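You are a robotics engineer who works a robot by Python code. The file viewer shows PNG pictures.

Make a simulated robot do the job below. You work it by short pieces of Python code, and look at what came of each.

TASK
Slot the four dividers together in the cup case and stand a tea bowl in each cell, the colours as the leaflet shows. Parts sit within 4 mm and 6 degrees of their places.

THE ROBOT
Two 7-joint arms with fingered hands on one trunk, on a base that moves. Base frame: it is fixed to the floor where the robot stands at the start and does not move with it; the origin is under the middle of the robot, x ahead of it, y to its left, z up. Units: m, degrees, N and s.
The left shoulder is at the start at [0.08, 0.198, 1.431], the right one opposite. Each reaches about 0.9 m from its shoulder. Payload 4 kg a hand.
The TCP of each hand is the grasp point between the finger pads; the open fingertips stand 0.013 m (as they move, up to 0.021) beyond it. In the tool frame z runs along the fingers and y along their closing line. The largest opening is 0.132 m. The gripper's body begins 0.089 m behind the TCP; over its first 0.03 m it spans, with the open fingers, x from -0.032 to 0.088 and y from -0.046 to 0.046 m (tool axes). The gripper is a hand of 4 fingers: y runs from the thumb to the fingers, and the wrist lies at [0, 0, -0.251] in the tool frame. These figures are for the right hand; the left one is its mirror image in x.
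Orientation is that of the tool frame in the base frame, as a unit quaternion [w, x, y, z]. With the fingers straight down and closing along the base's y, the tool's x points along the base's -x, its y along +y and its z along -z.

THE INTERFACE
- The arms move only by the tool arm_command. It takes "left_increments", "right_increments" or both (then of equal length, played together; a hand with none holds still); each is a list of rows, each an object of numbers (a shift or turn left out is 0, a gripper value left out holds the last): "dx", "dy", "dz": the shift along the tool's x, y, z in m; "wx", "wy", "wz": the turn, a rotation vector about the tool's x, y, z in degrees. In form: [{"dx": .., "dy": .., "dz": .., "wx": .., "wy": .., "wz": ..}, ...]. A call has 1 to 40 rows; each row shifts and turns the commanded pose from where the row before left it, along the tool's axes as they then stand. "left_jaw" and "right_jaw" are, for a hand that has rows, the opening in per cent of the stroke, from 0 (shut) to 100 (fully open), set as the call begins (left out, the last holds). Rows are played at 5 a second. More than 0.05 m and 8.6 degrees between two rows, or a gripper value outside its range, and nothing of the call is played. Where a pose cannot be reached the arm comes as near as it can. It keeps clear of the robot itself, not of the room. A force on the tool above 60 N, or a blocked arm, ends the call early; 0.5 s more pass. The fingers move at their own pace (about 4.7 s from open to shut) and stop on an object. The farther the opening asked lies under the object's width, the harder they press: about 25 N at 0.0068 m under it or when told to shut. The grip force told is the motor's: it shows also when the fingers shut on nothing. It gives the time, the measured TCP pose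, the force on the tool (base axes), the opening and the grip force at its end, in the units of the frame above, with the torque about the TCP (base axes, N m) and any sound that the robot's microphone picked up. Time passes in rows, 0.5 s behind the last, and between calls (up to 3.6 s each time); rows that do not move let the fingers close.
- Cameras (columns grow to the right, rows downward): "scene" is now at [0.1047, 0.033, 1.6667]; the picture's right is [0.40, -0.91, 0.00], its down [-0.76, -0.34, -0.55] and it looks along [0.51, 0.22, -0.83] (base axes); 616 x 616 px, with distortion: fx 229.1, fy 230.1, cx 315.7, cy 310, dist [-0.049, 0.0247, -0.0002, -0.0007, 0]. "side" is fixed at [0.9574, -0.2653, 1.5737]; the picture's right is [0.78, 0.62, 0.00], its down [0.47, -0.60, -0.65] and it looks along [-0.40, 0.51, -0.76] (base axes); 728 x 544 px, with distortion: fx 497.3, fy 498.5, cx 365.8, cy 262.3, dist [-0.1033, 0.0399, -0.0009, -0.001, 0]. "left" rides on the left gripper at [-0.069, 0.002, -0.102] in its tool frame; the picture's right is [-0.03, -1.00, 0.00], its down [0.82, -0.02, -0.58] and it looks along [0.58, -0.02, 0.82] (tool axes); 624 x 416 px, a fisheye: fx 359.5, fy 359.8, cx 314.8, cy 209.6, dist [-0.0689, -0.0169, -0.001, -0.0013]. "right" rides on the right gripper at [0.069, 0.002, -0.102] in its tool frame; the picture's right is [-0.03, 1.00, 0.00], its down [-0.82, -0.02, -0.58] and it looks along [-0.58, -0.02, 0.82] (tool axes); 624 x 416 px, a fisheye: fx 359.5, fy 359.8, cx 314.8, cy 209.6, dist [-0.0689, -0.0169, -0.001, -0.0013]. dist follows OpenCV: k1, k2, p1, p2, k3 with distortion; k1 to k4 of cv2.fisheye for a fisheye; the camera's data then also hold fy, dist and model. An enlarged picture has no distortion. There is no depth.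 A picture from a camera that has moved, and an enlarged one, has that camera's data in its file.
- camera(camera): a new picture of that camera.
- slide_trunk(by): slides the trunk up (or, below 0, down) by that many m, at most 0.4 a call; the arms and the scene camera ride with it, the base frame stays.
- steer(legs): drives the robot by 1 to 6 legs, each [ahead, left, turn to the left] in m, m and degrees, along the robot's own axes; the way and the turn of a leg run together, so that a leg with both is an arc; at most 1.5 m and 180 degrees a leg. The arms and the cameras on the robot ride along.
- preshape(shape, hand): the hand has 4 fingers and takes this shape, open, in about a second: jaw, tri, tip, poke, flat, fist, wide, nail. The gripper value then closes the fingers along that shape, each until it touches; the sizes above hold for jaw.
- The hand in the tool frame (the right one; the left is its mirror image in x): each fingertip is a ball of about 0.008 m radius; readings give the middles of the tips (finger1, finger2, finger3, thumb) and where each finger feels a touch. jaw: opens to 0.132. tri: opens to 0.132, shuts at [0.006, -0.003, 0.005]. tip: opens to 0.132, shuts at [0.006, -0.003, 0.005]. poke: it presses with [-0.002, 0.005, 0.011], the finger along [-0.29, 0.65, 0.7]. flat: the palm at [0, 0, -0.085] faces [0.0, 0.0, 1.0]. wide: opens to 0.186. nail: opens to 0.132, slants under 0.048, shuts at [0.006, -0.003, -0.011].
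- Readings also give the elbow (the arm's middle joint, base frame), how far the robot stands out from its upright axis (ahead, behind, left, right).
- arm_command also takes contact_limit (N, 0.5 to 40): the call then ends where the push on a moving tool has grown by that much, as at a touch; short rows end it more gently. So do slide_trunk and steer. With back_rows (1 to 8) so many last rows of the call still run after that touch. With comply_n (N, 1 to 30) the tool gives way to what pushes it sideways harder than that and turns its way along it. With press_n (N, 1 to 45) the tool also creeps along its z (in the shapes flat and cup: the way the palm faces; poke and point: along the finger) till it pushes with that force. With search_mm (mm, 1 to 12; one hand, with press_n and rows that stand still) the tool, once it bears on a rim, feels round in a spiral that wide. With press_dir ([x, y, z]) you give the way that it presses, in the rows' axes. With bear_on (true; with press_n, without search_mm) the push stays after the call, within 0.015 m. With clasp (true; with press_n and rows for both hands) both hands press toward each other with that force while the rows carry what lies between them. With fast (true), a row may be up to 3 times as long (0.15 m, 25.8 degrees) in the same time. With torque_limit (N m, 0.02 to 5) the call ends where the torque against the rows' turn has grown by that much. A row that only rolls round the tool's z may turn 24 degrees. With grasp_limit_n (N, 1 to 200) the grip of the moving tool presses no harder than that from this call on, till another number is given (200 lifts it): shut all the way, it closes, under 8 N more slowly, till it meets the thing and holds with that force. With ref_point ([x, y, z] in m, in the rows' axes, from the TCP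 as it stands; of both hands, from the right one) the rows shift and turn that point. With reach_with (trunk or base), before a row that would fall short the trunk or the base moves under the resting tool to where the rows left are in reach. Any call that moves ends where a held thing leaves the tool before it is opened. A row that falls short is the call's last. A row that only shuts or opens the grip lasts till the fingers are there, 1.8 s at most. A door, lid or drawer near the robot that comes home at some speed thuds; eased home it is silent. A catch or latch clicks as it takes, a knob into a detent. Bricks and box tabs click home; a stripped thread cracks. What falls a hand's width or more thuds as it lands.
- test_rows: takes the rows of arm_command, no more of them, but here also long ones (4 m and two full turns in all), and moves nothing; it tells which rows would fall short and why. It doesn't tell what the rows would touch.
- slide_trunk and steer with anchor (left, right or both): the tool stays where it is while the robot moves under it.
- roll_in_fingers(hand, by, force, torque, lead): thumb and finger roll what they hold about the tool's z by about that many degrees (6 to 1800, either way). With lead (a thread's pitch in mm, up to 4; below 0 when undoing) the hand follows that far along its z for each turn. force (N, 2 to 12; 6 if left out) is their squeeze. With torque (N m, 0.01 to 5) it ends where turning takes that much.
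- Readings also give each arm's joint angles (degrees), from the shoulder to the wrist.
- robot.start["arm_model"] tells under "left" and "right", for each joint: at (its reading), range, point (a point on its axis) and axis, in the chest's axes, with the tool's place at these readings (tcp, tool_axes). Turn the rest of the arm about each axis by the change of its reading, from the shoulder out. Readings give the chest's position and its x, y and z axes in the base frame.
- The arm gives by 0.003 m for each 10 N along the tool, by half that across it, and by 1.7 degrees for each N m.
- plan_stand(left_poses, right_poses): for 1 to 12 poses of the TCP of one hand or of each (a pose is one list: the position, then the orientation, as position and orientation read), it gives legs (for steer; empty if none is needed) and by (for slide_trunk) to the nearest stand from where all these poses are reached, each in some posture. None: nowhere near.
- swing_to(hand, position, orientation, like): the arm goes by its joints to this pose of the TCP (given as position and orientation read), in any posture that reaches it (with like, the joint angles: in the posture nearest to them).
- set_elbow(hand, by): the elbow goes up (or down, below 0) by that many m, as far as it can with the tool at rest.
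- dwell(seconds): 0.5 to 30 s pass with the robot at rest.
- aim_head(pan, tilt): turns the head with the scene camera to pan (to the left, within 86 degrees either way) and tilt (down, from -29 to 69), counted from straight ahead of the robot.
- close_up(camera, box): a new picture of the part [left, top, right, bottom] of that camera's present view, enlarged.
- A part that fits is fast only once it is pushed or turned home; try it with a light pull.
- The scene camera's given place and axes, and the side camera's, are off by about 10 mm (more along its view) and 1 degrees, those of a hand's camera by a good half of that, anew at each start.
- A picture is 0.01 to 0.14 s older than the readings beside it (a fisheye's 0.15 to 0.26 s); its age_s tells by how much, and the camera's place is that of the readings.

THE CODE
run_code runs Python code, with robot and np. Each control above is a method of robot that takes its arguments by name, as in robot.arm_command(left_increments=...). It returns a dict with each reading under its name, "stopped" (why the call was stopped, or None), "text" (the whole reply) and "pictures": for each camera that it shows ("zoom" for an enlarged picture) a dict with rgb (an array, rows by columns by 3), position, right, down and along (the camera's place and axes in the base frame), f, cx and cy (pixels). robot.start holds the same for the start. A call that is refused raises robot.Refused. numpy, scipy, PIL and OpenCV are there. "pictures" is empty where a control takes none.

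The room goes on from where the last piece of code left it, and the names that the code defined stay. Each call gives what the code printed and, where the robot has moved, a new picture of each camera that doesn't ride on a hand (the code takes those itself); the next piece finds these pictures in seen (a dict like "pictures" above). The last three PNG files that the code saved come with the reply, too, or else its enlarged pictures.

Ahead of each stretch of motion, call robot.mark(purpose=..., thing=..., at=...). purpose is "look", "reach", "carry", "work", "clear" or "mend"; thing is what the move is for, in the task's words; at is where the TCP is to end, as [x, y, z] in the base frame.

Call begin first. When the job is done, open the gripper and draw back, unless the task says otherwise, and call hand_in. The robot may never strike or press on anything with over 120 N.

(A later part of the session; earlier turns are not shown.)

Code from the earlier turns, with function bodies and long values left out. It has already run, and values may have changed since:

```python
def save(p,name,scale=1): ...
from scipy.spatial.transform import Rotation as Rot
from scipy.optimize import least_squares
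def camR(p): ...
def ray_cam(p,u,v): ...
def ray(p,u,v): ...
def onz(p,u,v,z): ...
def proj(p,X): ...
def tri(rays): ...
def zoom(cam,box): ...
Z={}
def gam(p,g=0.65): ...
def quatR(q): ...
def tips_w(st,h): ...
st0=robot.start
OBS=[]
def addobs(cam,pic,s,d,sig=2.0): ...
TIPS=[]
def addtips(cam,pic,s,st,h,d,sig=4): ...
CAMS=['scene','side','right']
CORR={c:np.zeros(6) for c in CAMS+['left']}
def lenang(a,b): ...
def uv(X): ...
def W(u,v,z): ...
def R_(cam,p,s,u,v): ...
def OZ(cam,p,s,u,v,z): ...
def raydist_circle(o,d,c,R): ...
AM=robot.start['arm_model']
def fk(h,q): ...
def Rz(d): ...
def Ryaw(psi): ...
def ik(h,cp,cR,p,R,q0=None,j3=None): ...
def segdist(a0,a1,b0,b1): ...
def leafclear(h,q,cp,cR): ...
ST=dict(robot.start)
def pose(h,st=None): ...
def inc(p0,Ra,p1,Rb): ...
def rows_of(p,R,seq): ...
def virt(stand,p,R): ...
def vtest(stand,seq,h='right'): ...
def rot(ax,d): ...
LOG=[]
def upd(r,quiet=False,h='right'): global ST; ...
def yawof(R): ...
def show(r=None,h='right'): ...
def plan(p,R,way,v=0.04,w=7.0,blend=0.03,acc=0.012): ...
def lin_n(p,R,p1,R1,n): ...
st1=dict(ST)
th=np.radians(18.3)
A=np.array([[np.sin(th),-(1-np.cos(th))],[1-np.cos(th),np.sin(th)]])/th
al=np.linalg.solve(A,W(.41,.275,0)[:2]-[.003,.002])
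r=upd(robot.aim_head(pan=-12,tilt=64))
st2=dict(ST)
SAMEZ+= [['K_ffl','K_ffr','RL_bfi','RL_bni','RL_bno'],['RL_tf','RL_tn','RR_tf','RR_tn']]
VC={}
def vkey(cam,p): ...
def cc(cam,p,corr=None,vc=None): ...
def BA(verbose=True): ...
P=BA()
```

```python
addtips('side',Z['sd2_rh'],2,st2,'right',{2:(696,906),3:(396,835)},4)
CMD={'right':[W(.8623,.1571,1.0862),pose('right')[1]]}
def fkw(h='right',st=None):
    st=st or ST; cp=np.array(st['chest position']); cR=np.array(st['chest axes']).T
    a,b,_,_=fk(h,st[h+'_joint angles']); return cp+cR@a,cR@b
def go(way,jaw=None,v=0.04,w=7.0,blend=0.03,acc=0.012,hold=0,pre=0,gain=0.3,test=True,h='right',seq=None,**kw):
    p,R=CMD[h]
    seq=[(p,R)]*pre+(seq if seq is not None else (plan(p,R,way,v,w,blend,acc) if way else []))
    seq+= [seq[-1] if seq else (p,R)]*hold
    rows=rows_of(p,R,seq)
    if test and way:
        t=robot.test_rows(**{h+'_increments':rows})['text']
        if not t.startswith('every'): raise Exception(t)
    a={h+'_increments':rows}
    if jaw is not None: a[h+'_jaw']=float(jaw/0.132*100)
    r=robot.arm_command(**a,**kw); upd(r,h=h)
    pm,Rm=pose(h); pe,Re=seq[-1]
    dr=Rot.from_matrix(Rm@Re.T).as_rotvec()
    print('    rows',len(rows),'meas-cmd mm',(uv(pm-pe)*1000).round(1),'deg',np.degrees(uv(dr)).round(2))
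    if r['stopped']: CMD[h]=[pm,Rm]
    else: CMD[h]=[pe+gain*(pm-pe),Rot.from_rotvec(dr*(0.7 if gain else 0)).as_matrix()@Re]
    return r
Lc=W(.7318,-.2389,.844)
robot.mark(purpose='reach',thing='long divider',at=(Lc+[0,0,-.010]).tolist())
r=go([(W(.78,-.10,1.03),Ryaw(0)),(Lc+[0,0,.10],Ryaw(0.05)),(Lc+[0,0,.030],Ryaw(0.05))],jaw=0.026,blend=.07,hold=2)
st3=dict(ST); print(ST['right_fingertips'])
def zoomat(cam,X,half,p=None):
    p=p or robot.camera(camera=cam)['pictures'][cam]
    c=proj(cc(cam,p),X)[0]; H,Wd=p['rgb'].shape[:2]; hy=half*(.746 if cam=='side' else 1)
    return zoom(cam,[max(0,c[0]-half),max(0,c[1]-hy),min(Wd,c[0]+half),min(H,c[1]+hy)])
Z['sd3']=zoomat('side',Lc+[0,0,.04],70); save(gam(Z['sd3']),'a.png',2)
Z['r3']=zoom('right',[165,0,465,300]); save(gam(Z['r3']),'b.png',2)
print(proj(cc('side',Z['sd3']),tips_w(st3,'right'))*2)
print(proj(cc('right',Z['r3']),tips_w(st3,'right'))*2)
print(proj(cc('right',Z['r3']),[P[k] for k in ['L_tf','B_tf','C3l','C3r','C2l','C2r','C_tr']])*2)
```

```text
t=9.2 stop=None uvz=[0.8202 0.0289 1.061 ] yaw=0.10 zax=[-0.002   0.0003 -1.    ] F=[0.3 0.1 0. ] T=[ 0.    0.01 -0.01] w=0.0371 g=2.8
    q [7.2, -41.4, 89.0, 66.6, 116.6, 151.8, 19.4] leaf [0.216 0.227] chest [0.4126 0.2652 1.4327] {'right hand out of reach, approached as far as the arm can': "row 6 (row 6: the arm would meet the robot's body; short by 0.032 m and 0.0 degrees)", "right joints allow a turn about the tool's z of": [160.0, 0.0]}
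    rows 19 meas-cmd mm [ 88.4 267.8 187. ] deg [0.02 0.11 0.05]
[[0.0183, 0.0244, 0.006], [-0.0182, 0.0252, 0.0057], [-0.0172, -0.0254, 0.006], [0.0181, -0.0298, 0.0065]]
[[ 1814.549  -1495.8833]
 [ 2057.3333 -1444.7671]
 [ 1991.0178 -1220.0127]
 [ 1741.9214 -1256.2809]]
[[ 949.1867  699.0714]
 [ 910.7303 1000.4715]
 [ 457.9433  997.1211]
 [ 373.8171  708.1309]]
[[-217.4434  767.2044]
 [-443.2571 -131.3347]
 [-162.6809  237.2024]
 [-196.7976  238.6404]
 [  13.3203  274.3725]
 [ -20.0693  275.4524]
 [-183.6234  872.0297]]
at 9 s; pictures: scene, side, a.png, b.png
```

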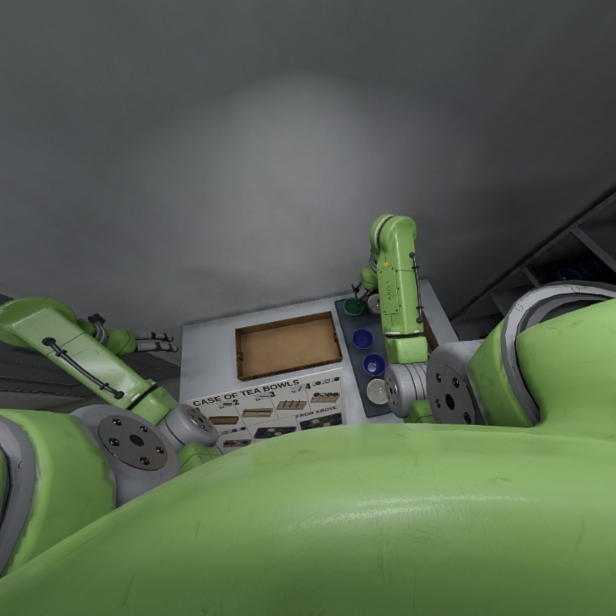

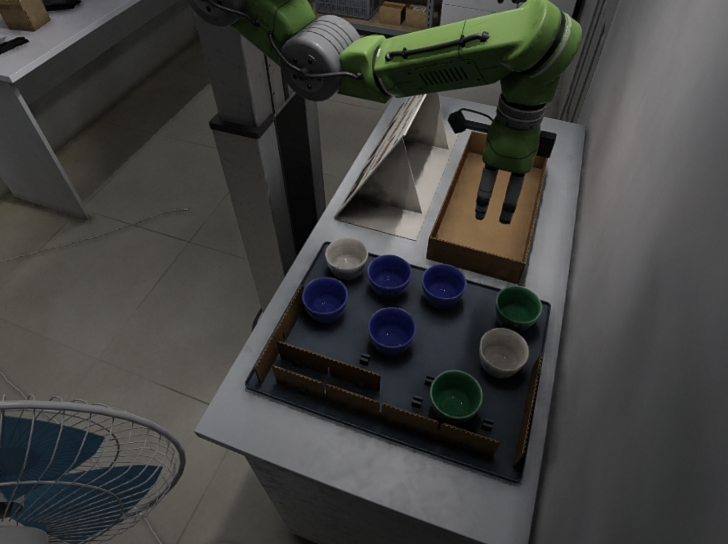

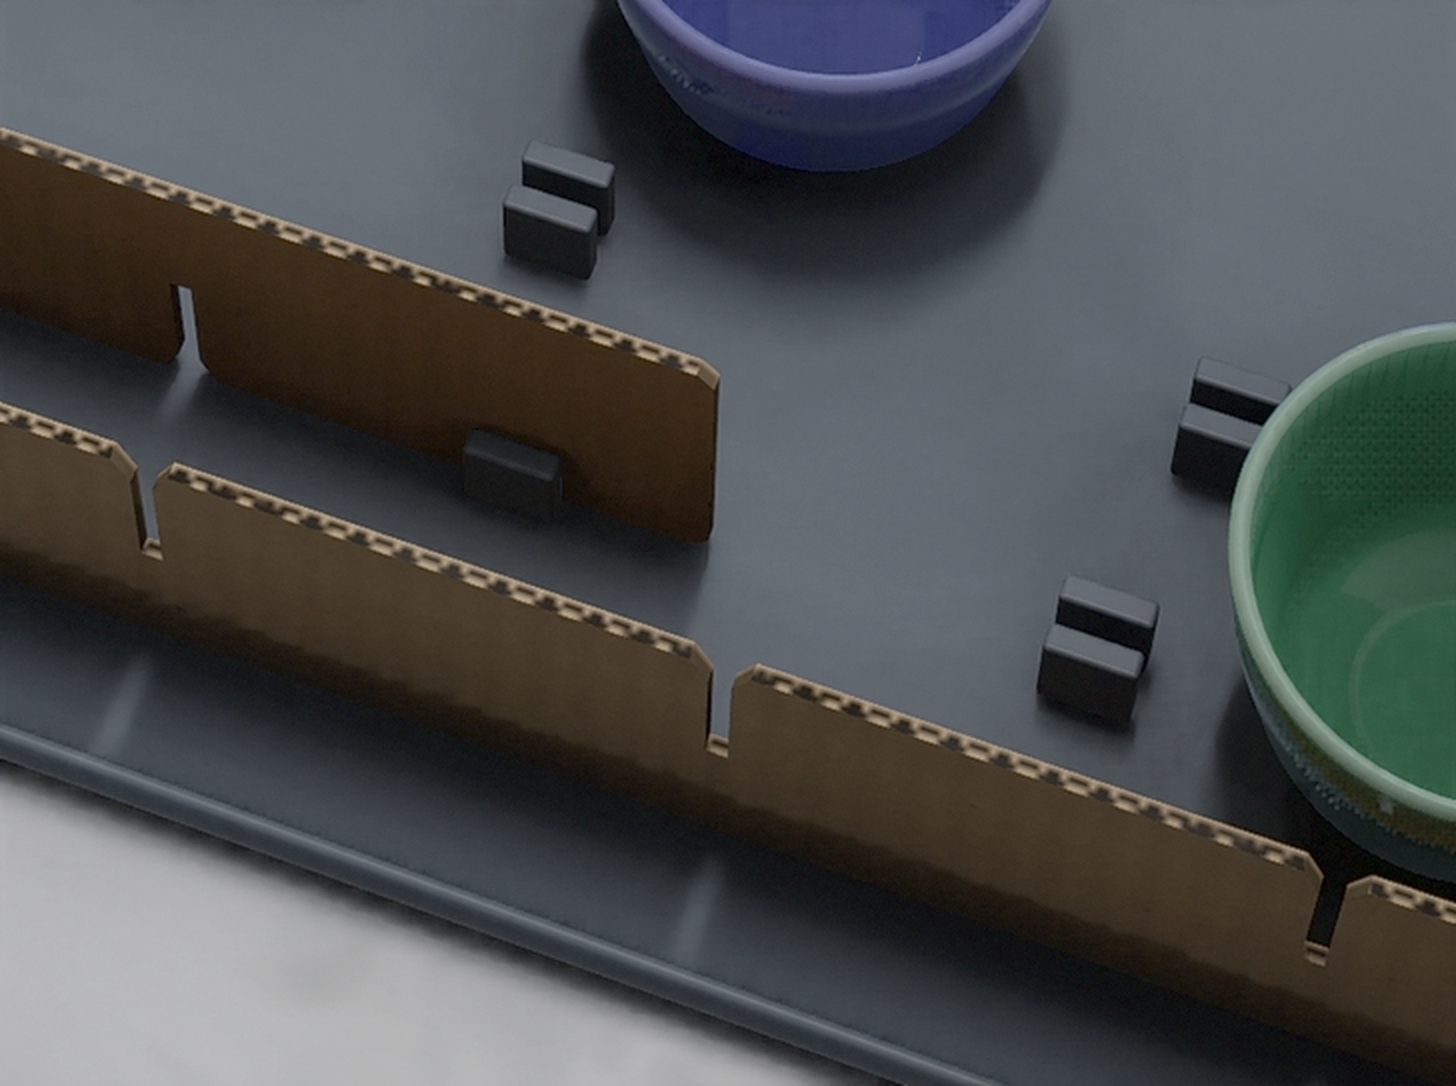

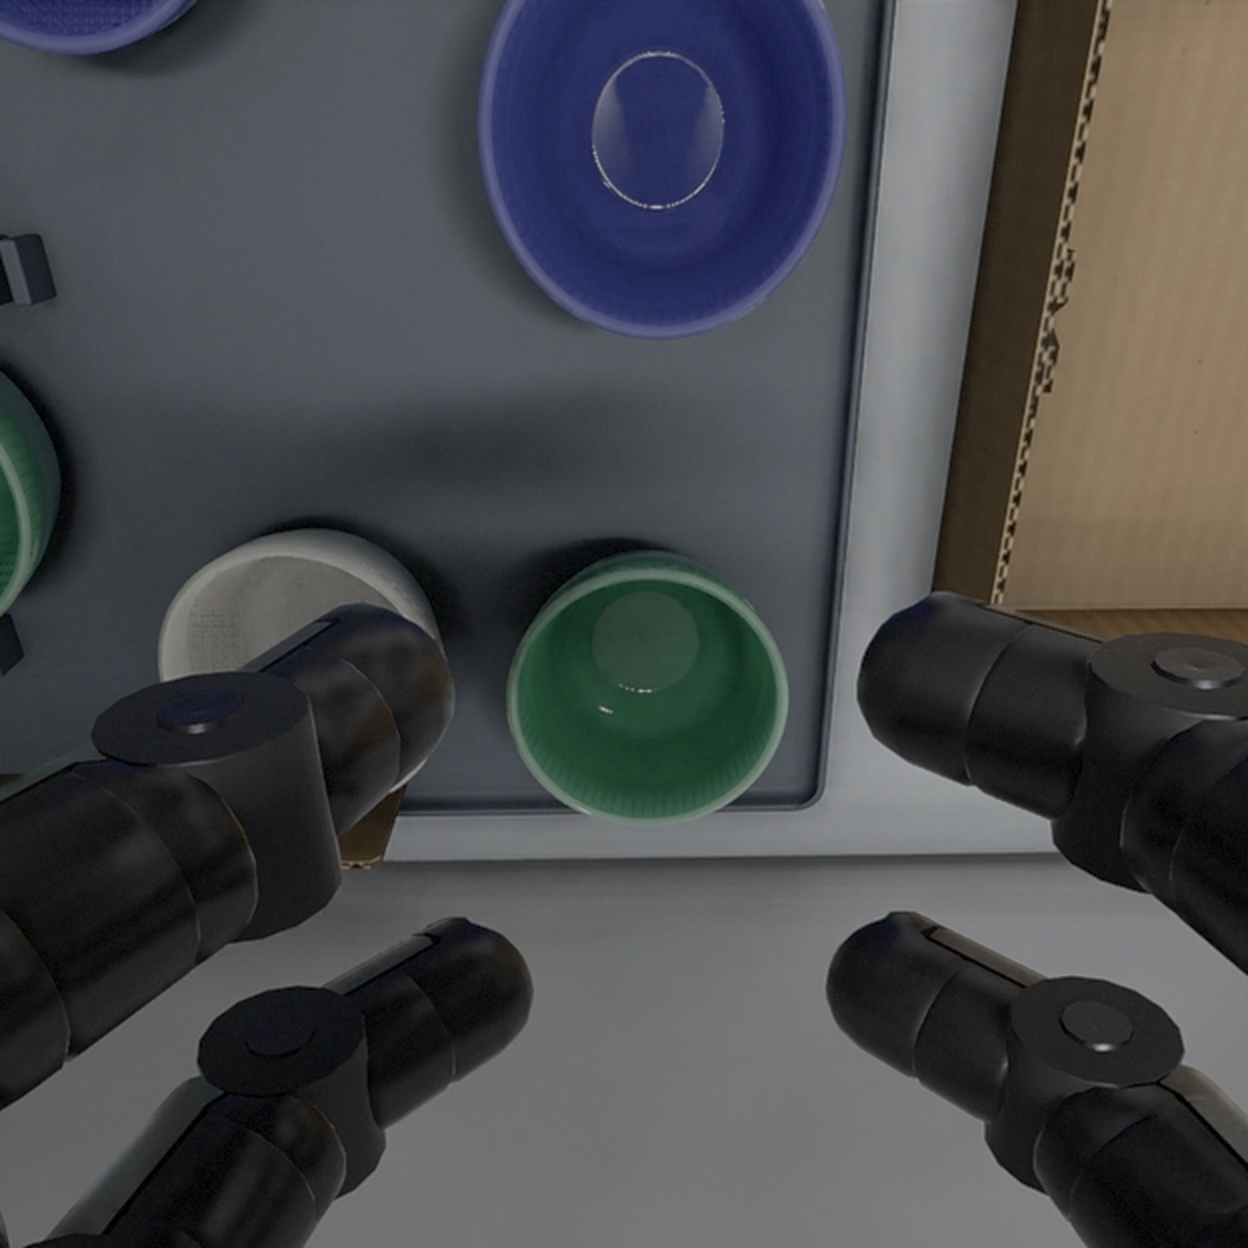

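```python
def jac(h,q):
    a,b,pts,Rs=fk(h,q); J=np.zeros((6,7))
    for i in range(7):
        ax=Rs[i][0]@np.array(AM[h]['axis'][i]); J[:3,i]=np.cross(ax,a-pts[i]); J[3:,i]=ax
    return a,b,J
def simpath(seq,st=None,h='right',q=None):
    st=st or ST; cp=np.array(st['chest position']); cR=np.array(st['chest axes']).T
    q=np.array(st[h+'_joint angles'] if q is None else q,float); out=[]
    for p,R in seq:
        pl=cR.T@(p-cp); Rl=cR.T@R
        for it in range(12):
            a,b,J=jac(h,q); e=np.r_[pl-a,Rot.from_matrix(Rl@b.T).as_rotvec()]
            dq=J.T@np.linalg.solve(J@J.T+1e-5*np.eye(6),e); m=np.abs(dq).max()
            q=q+np.degrees(dq*min(1,.06/max(m,1e-9)))
            if m<1e-3: break
        out.append(q.copy())
    return np.array(out)
print(simpath(plan(*pose('right',st2),[pose('right',st3)]),st2)[-1],st3['right_joint angles'])
print(simpath(plan(*pose('right',st0),[pose('right',st1)]),st0)[-1],st1['right_joint angles'])
print(simpath(plan(*pose('left',st0),[pose('left',st1)]),st0,'left')[-1],st1['left_joint angles'])
CMD['right']=list(pose('right'))
way=[(W(.81,-.10,.975),Ryaw(0)),(Lc+[0,0,.085],Ryaw(0.05)),(Lc+[0,0,.030],Ryaw(0.05))]
print(simpath(plan(*pose('right'),way,blend=.07)).round(0))
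```

```text
[  6.8418 -41.5398  89.7263  65.6561 117.3003 151.0559  20.5309] [7.2, -41.4, 89.0, 66.6, 116.6, 151.8, 19.4]
[-13.0416 -24.5616  84.923   57.6615 105.2577 164.355   28.3529] [-13.2, -26.3, 88.0, 54.8, 111.1, 158.1, 34.3]
[  39.1664  -42.5241   96.5953   61.4969   67.1061 -156.1463  142.8963] [39.3, -40.1, 92.1, 65.4, 72.2, -161.7, 147.9]
[[  8. -41.  88.  67. 117. 151.  19.]
 [ 11. -40.  85.  67. 119. 149.  19.]
 [ 15. -38.  81.  67. 122. 145.  17.]
 [ 20. -35.  77.  67. 126. 140.  16.]
 [ 25. -32.  73.  66. 129. 136.  14.]
 [ 31. -30.  71.  64. 132. 132.  11.]
 [ 36. -28.  69.  62. 134. 129.   8.]
 [ 42. -26.  67.  60. 136. 126.   4.]
 [ 47. -24.  65.  58. 137. 123.   0.]
 [ 51. -20.  62.  55. 139. 119.  -2.]
 [ 52. -18.  57.  54. 142. 114.   0.]
 [ 52. -17.  54.  53. 144. 111.   2.]
 [ 52. -16.  54.  53. 145. 110.   3.]]
at 9 s; pictures: none, as the robot has not moved
```

```python
def go(way,jaw=None,v=0.04,w=7.0,blend=0.03,acc=0.012,hold=0,pre=0,gain=0.3,test=True,h='right',seq=None,**kw):
    p,R=CMD[h]; moving=bool(way) or seq is not None
    seq=[(p,R)]*pre+(list(seq) if seq is not None else (plan(p,R,way,v,w,blend,acc) if way else []))
    seq+= [seq[-1] if seq else (p,R)]*hold
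    rows=rows_of(p,R,seq)
    if test and moving:
        t=robot.test_rows(**{h+'_increments':rows})['text']
        if not t.startswith('every'): raise Exception(t)
    a={h+'_increments':rows}
    if jaw is not None: a[h+'_jaw']=float(jaw/0.132*100)
    r=robot.arm_command(**a,**kw); upd(r,h=h)
    pm,Rm=pose(h); pe,Re=seq[-1]
    dr=Rot.from_matrix(Rm@Re.T).as_rotvec()
    print('    rows',len(rows),'meas-cmd mm',(uv(pm-pe)*1000).round(1),'deg',np.degrees(uv(dr)).round(2))
    short=any('out of reach' in k for k in r)
    if r['stopped'] or short or np.linalg.norm(pm-pe)>.006: CMD[h]=[pm,Rm]
    else: CMD[h]=[pe+gain*(pm-pe),Rot.from_rotvec(dr*(0.7 if gain else 0)).as_matrix()@Re]
    if short: raise Exception('fell short')
    return r
robot.mark(purpose='reach',thing='long divider',at=(Lc+[0,0,-.010]).tolist())
r=go(way,jaw=0.022,blend=.07)
st3=dict(ST); print(ST['right_fingertips'])
Z['sd3']=zoomat('side',Lc+[0,0,.05],75); save(gam(Z['sd3']),'a.png',2)
Z['r3']=zoom('right',[165,0,465,300]); save(gam(Z['r3']),'b.png',2)
print(proj(cc('side',Z['sd3']),tips_w(st3,'right'))*2)
print(proj(cc('right',Z['r3']),tips_w(st3,'right'))*2)
print(proj(cc('right',Z['r3']),[P[k] for k in ['L_tf','B_tf','C3l','C3r','C2l','C2r','C_tr']])*2)
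```

```text
t=13.4 stop=None uvz=[ 0.7329 -0.2397  0.8708] yaw=-0.01 zax=[-0.002   0.0003 -1.    ] F=[-0.4 -0.4  0. ] T=[ 0.    0.01 -0.01] w=0.0217 g=0.0
    q [52.0, -14.8, 50.7, 55.0, 143.9, 110.9, 2.1] leaf [0.254 0.216] chest [0.4122 0.2656 1.4322] {"right joints allow a turn about the tool's z of": [170.0, -180.0]}
    rows 13 meas-cmd mm [ 1.1 -0.8 -3.2] deg [ 0.02  0.11 -0.06]
[[0.0179, 0.0195, 0.0047], [-0.0179, 0.0187, 0.0059], [-0.0177, -0.0188, 0.0057], [0.0182, -0.0199, 0.0049]]
[[665.5081 484.445 ]
 [872.1168 562.5446]
 [797.0561 770.7679]
 [580.2021 699.7182]]
[[866.1211 698.2838]
 [825.2406 984.7593]
 [493.6976 988.5232]
 [449.0846 701.2485]]
[[ 663.9331 1538.5027]
 [1075.7808  587.7885]
 [ 944.5012  890.2476]
 [ 890.6057  891.9179]
 [1188.611   931.461 ]
 [1136.5277  932.7326]
 [ 638.6074 1622.2057]]
at 13 s; pictures: scene, side, a.png, b.png
```

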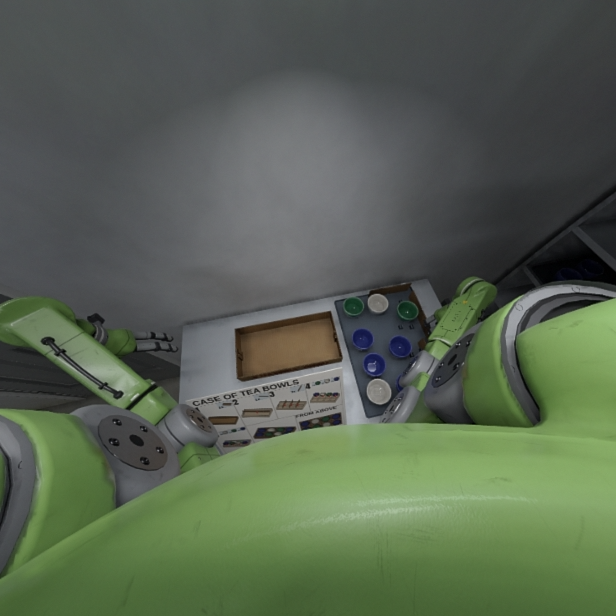

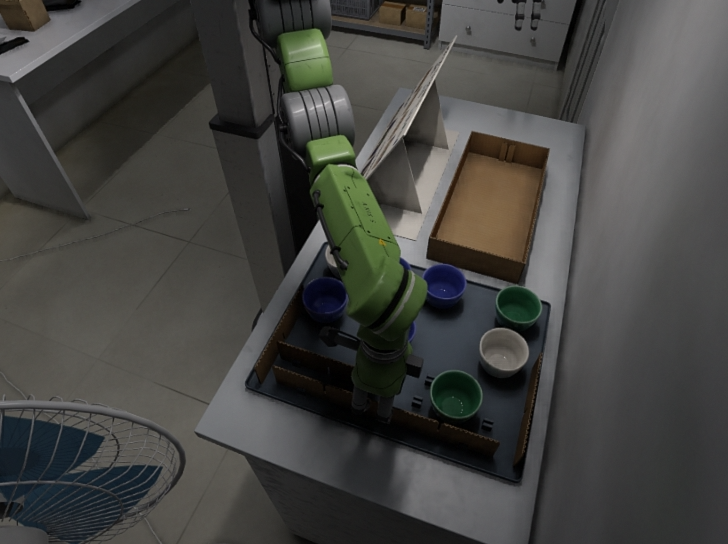

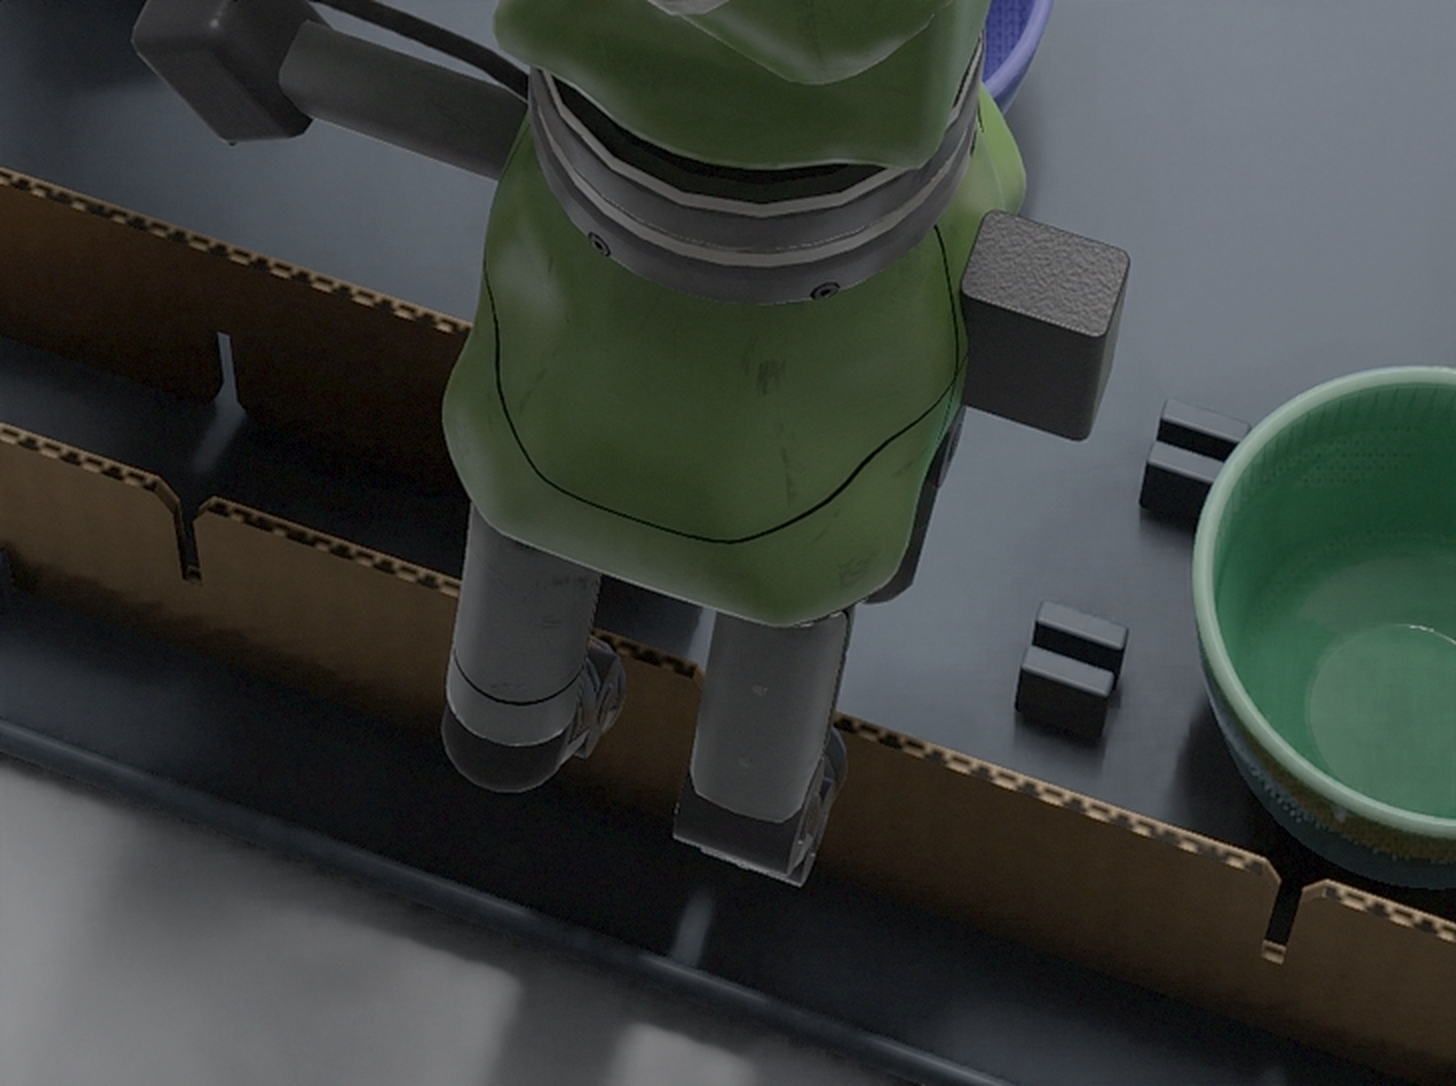

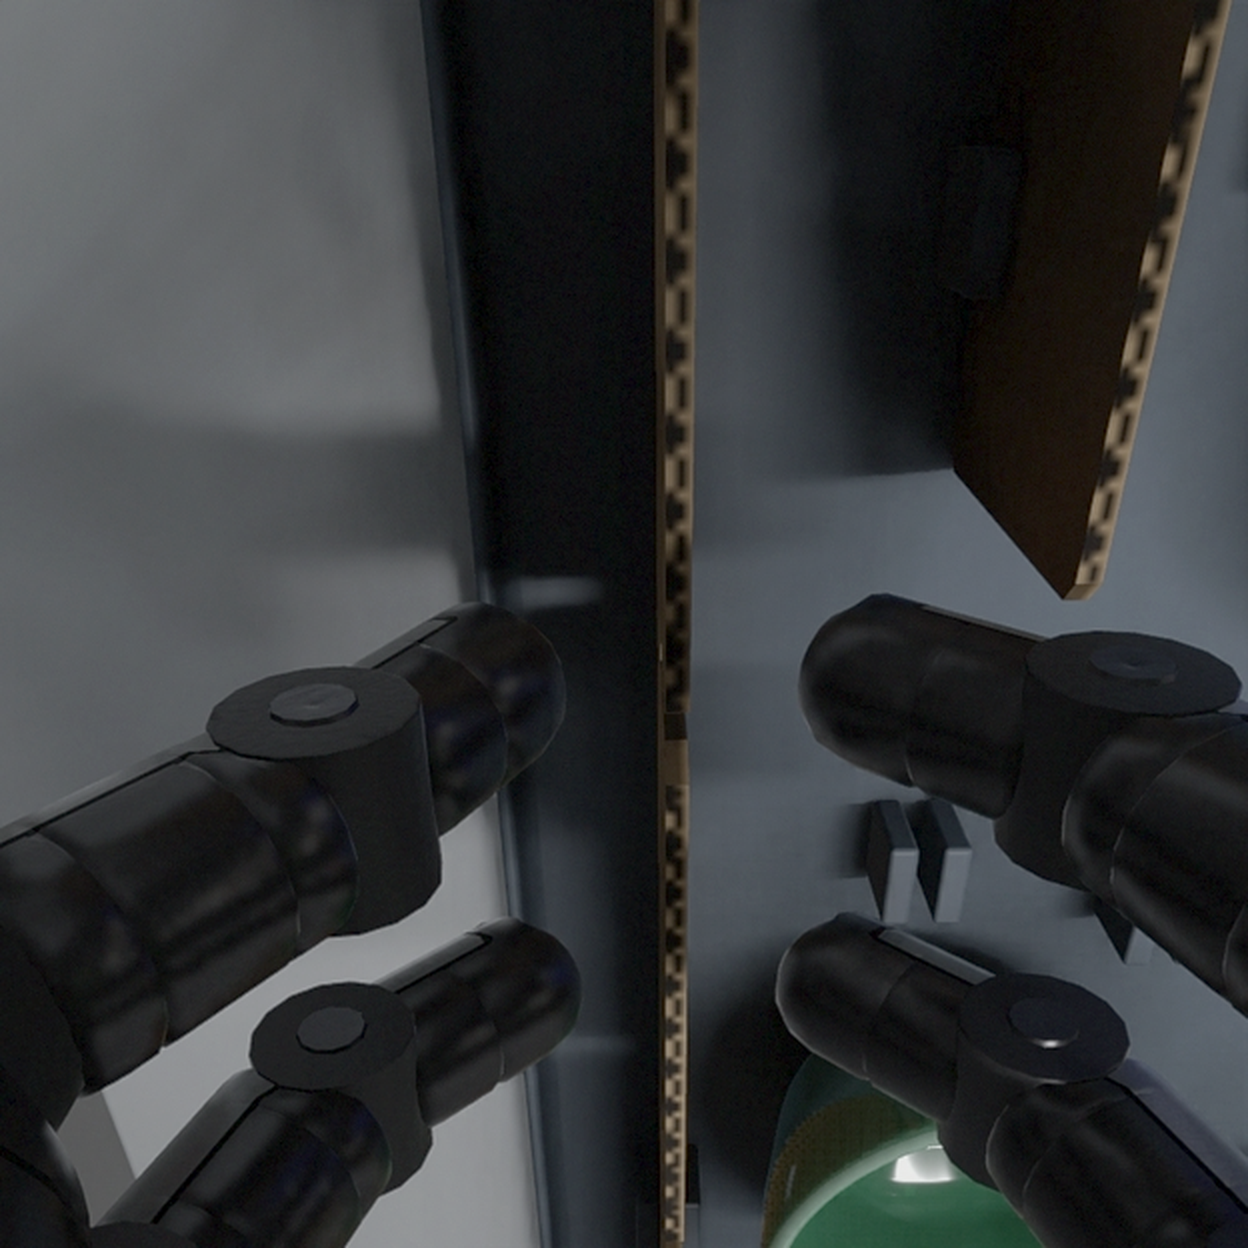

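```python
addtips('right',Z['r3'],2,st3,'right',{0:(893,690),1:(850,988),2:(508,992),3:(476,694)},2.5)
addobs('right',Z['r3'],2,dict(B_tf=(1091,583),C3l=(953,886),C3r=(900,887)),2)
Z['r3far']=zoom('right',[230,270,400,400]); save(gam(Z['r3far']),'a.png',2)
print(proj(cc('right',Z['r3far']),[P[k] for k in ['L_tf','C_tr','C_s','T_fr']])*2)
Z['r3w']=zoom('right',[20,60,604,415]); save(gam(Z['r3w'],.5),'b.png',2)
Z['sc3']=zoom('scene',[335,270,440,375]); save(gam(Z['sc3']),'c.png',2)
print(proj(cc('scene',Z['sc3']),[P[k] for k in ['L_tf','C_tr','C_tl','T_fr']])*2)
```

```text
[[ 703.1356  989.3095]
 [ 653.4221 1153.6158]
 [1365.3171  900.9639]
 [-145.8152  823.0455]]
[[ 913.8509  247.0764]
 [ 887.6699  157.0518]
 [ 415.2833  244.5873]
 [1079.0884  108.0693]]
at 13 s; pictures: a.png, b.png, c.png
```

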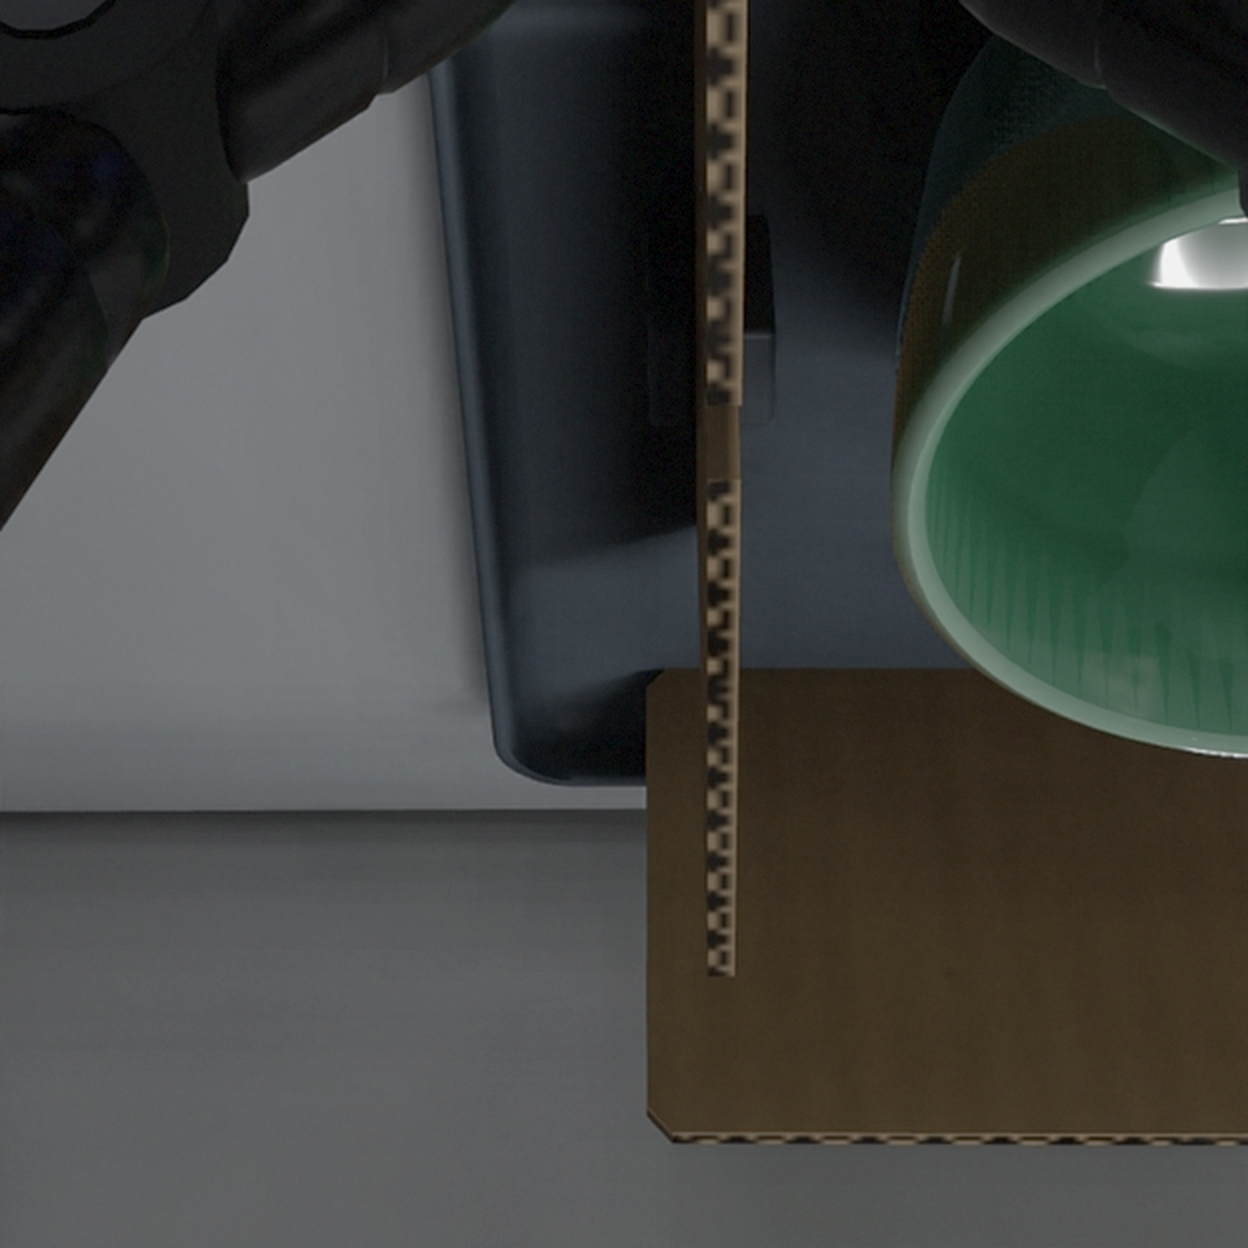

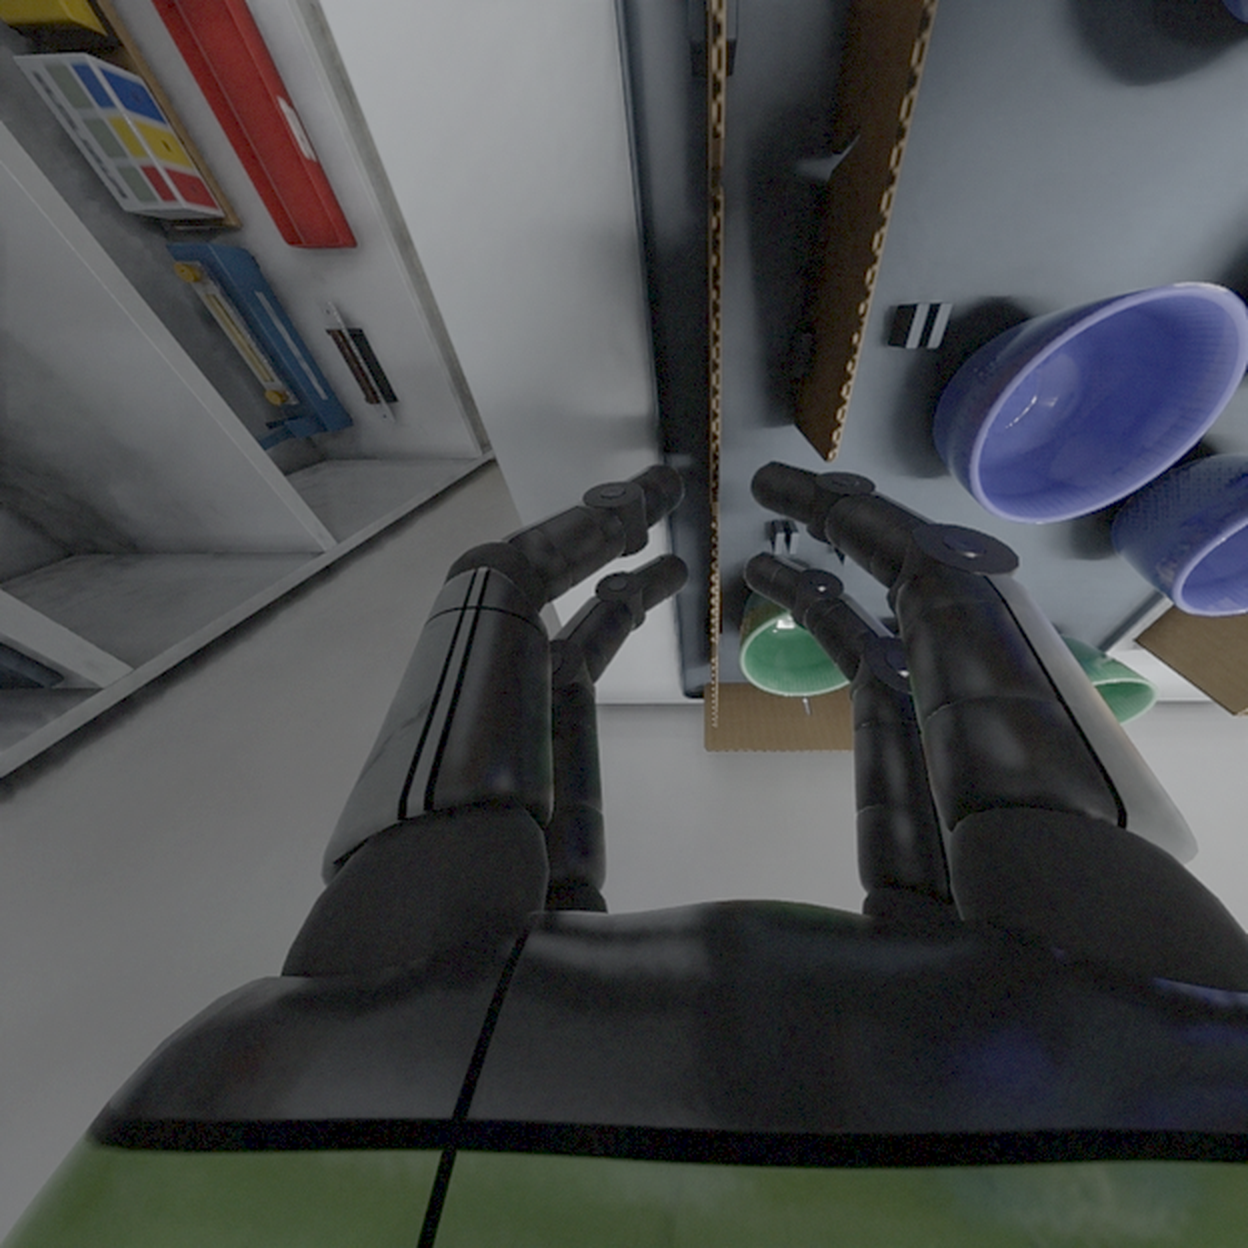

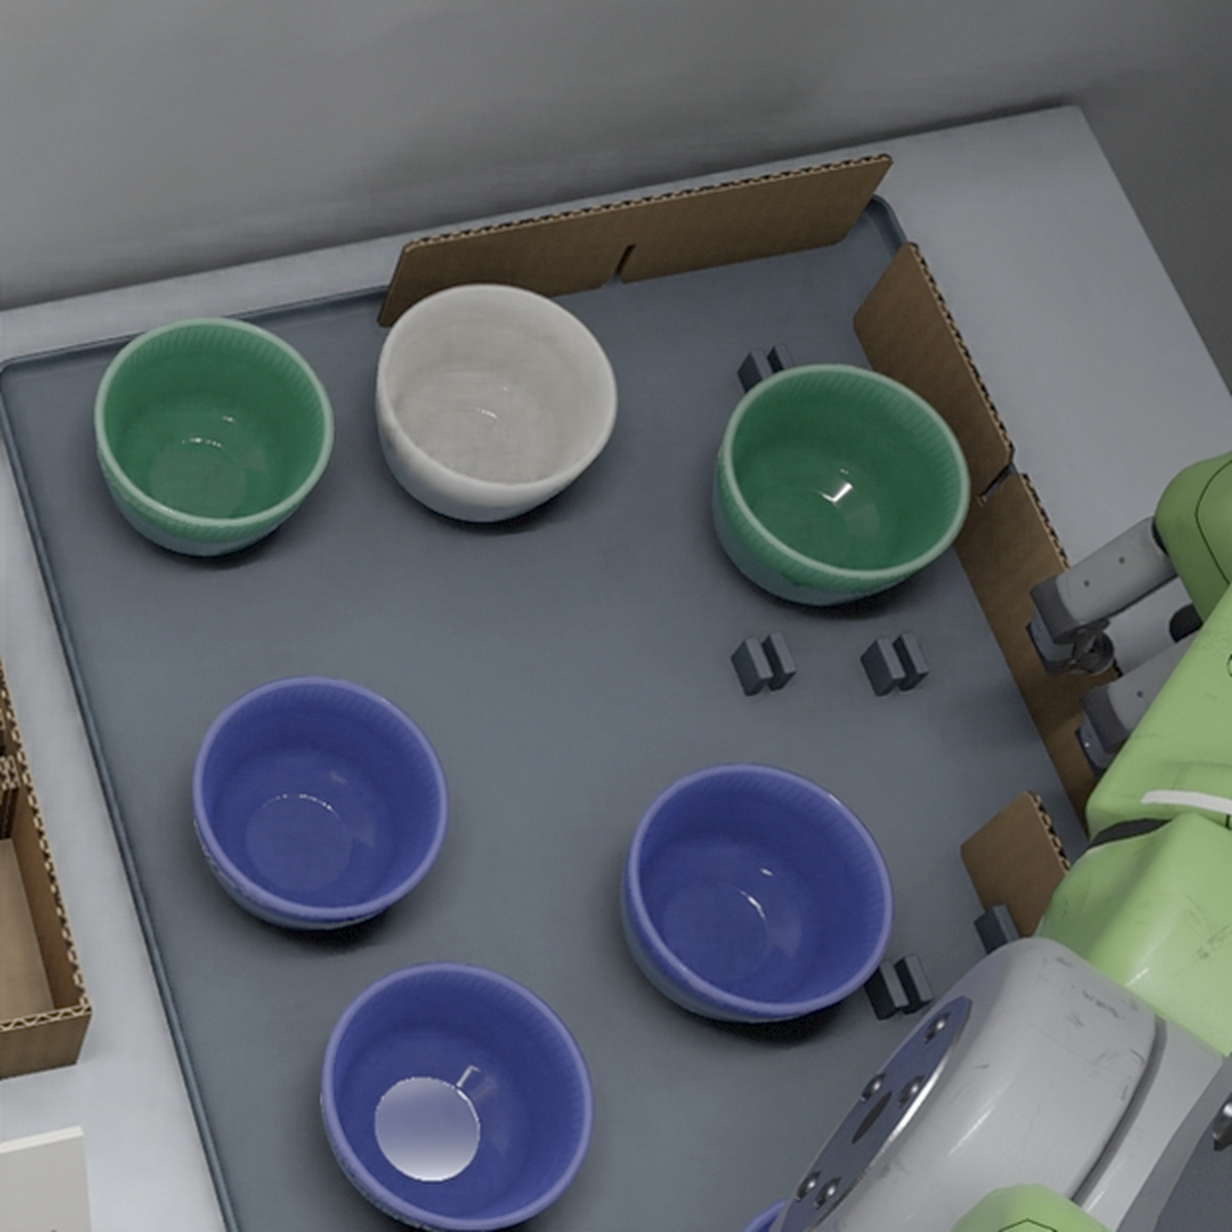

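```python
addobs('right',Z['r3far'],2,dict(L_tf=(722,975),C_tr=(673,1138)),1.5)
addobs('scene',Z['sc3'],2,dict(L_tf=(913,246),C_tr=(886,158),C_tl=(413,245),T_fr=(1078,106),B_tf=(1033,793),C2l=(762,658),C2r=(785,653),C3l=(893,658),C3r=(917,653)),1.2)
addobs('right',Z['r3'],2,dict(L_m1=(676,711),L_m2=(676,787)),2)
P=BA()
def toolpt(cam,pic,s,u,v,axis,val,st=None,h='right'):
    p,R=pose(h,st); o,d=ray(cc(cam,pic,vc={}),(u+.5)/s-.5,(v+.5)/s-.5); o=R.T@(o-p); d=R.T@d
    return o+d*(val-o[axis])/d[axis]
print('f1 distal hub',toolpt('right',Z['r3'],2,1135,662,0,.018+.0095),'outer',toolpt('right',Z['r3'],2,1240,685,0,.018+.009))
print('f1 mid hub',toolpt('right',Z['r3w'],2,965,547,0,.018+.0105),'outer',toolpt('right',Z['r3w'],2,1019,560,0,.018+.01))
print('f2 mid hub',toolpt('right',Z['r3w'],2,895,661,0,-.018+.0105))
print('th distal hub',toolpt('right',Z['r3'],2,314,700,0,.018+.0095),'mid outer',toolpt('right',Z['r3w'],2,445,585,0,.018))
print('slot',toolpt('right',Z['r3'],2,676,711,2,.8708-P['L_tf'][2]),toolpt('right',Z['r3'],2,676,787,2,.8708-P['L_tf'][2]),toolpt('right',Z['r3far'],2,722,975,2,.8708-P['L_tf'][2]),toolpt('right',Z['r3'],2,683,5,2,.8708-P['L_tf'][2]))
for s_ in LOG: print(uv(fkw('right',s_)[0]-s_['right_position'])*1000)
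```

```text
big side C_tr [ 0.4749 -3.1004]
  big scene B_tn [-0.0251 -3.4745]
  big side T_nr [-1.1421 -1.5811]
  tip right [19.9986 -9.3406]
  tip right [19.4712 -0.2979]
  tip side [-0.3212 -9.0312]
  tip side [ 3.1697 -9.1861]
  tip right [-7.0126  2.7291]
cost 41.40746377842699 429 tip [ 0.0005 -0.0004]
scene [ -0.6838  -2.708  -10.1869] [ 0.7745 -0.9863  0.3921] +- [1.9474 2.1549 2.6442] [0.1225 0.1391 0.104 ]
side [-0.1325  0.3098 -2.4014] [-0.5054 -0.3342  0.0435] +- [2.1176 2.4638 2.259 ] [0.1242 0.1356 0.0862]
right [-6.1512 -0.5195  7.1055] [ 0.1836 -0.1286 -0.2967] +- [0.4759 1.5125 2.2294] [0.1157 0.1322 0.1108]
A_bl [ 0.5166 -0.0684  0.7898] [1.2 1.3 3.8]
A_br [ 0.5158 -0.2536  0.7898] [1.6 0.8 3.8]
A_s [ 0.5178 -0.1614  0.8146] [0.9 0.8 3. ]
A_tl [ 0.5194 -0.0703  0.8439] [0.6 0.7 2.7]
A_tr [ 0.5185 -0.2509  0.8439] [0.7 0.7 2.7]
B_tf [ 0.7133 -0.1941  0.8438] [0.7 0.7 2.7]
B_tn [ 0.531  -0.1946  0.8438] [0.7 0.6 2.7]
C1l [ 0.6721 -0.1448  0.8018] [0.8 0.8 2.7]
C1r [ 0.6719 -0.1538  0.8018] [0.8 0.8 2.7]
C2l [ 0.7917 -0.145   0.8017] [0.9 0.9 2.7]
C2r [ 0.7918 -0.154   0.8018] [1.  0.9 2.7]
C3l [ 0.782  -0.1895  0.8018] [0.8 0.8 2.7]
C3r [ 0.7821 -0.1987  0.8019] [0.8 0.8 2.7]
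C_s [ 0.9561 -0.1538  0.8149] [1.2 1.2 3. ]
C_tl [ 0.9585 -0.0632  0.8439] [1.  1.  2.7]
C_tr [ 0.9571 -0.2443  0.8437] [1.1 0.9 2.7]
F_base [0.6723 0.1647 0.7831] [0.9 1.4 3. ]
F_br [0.4805 0.1636 0.7866] [0.9 1.3 3.1]
F_foot [0.6617 0.2471 0.7843] [1.  1.9 3.2]
F_pnr [0.4949 0.1796 0.8123] [0.9 1.3 3. ]
F_tl [0.6304 0.5841 1.0448] [1.6 2.2 2.7]
F_tr [0.6309 0.1645 1.045 ] [0.6 0.7 2.7]
K_bfr [0.9015 0.1225 0.7817] [0.8 1.1 2.8]
K_bnl [0.711  0.51   0.7815] [1.  1.5 2.8]
K_bnr [0.7075 0.1236 0.7817] [0.7 0.8 2.8]
K_ffl [0.9021 0.5049 0.7845] [1.2 1.8 3. ]
K_ffr [0.8984 0.1244 0.7845] [1.1 1.1 3.1]
K_tfl [0.905  0.5083 0.8466] [1.1 1.5 2.8]
K_tfr [0.9015 0.122  0.8466] [0.8 0.9 2.8]
K_tnl [0.711  0.51   0.8465] [1.  1.5 2.8]
K_tnr [0.7075 0.1236 0.8465] [0.7 0.8 2.7]
L_m1 [ 0.7535 -0.2374  0.7904] [1.3 1.  0.6]
L_m2 [ 0.7681 -0.2373  0.7905] [1.3 1.1 0.8]
L_tf [ 0.9188 -0.2387  0.8438] [1.  0.9 2.7]
L_tn [ 0.5451 -0.2394  0.8438] [0.8 0.7 2.7]
RL_bfi [0.8101 0.5004 0.7845] [1.1 1.7 3. ]
RL_bni [0.8055 0.5002 0.7845] [1.1 1.7 3. ]
RL_bno [0.7922 0.5005 0.7845] [1.1 1.7 3. ]
RL_tf [0.8242 0.5002 0.8364] [1.1 1.6 3. ]
RL_tn [0.7921 0.5002 0.8364] [1.  1.6 3. ]
RR_tf [0.8202 0.1309 0.8364] [0.9 1.  3. ]
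RR_tn [0.7886 0.1321 0.8364] [0.8 1.  3. ]
T_fr [ 0.9967 -0.3654  0.7817] [1.8 1.2 2.8]
T_nr [ 0.451  -0.3658  0.7819] [1.2 1.2 2.8]
f1 distal hub [ 0.0275  0.0352 -0.0105] outer [ 0.027   0.042  -0.0139]
f1 mid hub [ 0.0285  0.0453 -0.0443] outer [ 0.028   0.0528 -0.0479]
f2 mid hub [-0.0075  0.044  -0.0435]
th distal hub [ 0.0275 -0.0284 -0.015 ] mid outer [ 0.018  -0.0612 -0.0414]
slot [0.0058 0.0006 0.027 ] [-0.0044  0.0007  0.027 ] [-0.1844  0.0014  0.027 ] [0.0707 0.0008 0.027 ]
[-0.037   0.395   0.1159]
[-2.6886 -0.6898  1.2083]
[-0.791  -1.8391 -0.4226]
[-1.3442 -2.3859  0.072 ]
[-1.3112  0.902   1.2262]
at 13 s; pictures: none, as the robot has not moved
```

```python
OBS[:]=[o for o in OBS if not o[2].startswith('L_m')]
p,R=pose('right'); off=R@np.array([.0007,.0006,.0348])
tg=CMD['right'][0]+off
robot.mark(purpose='reach',thing='long divider',at=tg.tolist())
r=go([(tg,Ryaw(0.1))],jaw=0.015,v=.012,acc=.007,gain=.5)
r=go([],jaw=0,hold=2,grasp_limit_n=18,gain=0)
print(ST['right_fingertips'])
Z['r4']=zoom('right',[165,0,465,300]); save(gam(Z['r4']),'b.png',2)
Z['sd4']=zoomat('side',Lc+[0,0,.0],135); save(gam(Z['sd4']),'a.png',2)
st4=dict(ST)
```

```text
t=14.8 stop=None uvz=[ 0.734  -0.2386  0.8361] yaw=0.22 zax=[ 0.004  -0.0006 -1.    ] F=[ 0.  -0.3  0.7] T=[-0.03 -0.04  0.02] w=0.0152 g=0.0
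    q [52.0, -11.9, 44.9, 53.0, 147.7, 103.8, 5.5] leaf [0.248 0.212] chest [0.4123 0.2654 1.4322] {"right joints allow a turn about the tool's z of": [170.0, -180.0]}
    rows 5 meas-cmd mm [ 2.6 -0.1 -2.1] deg [-0.04 -0.23  0.12]
t=16.1 stop=None uvz=[ 0.7339 -0.2386  0.8361] yaw=0.22 zax=[ 0.004  -0.0006 -1.    ] F=[-0.3 -0.6  0.3] T=[-0.01 -0.03  0.  ] w=0.0 g=17.7
    q [52.0, -11.9, 44.9, 53.0, 147.7, 103.7, 5.4] leaf [0.249 0.212] chest [0.4122 0.2653 1.4322] {'left_mean force': [0.0, 0.25, 0.13], 'right_mean force': [0.11, 0.2, 0.13], 'right_touch': [[0.0178, 0.0022, 0.0044], [-0.0179, 0.0009, 0.0056], [-0.0186, -0.0017, 0.0058], [0.0177, -0.002, 0.0055]], "right joints allow a turn about the tool's z of": [170.0, -180.0]}
    rows 2 meas-cmd mm [ 1.2  0.  -1.1] deg [-0.01 -0.07  0.03]
[[0.018, 0.0059, 0.005], [-0.0182, 0.0057, 0.0042], [-0.0181, -0.0075, 0.0047], [0.0178, -0.0057, 0.0041]]
at 16 s; pictures: scene, side, b.png, a.png
```

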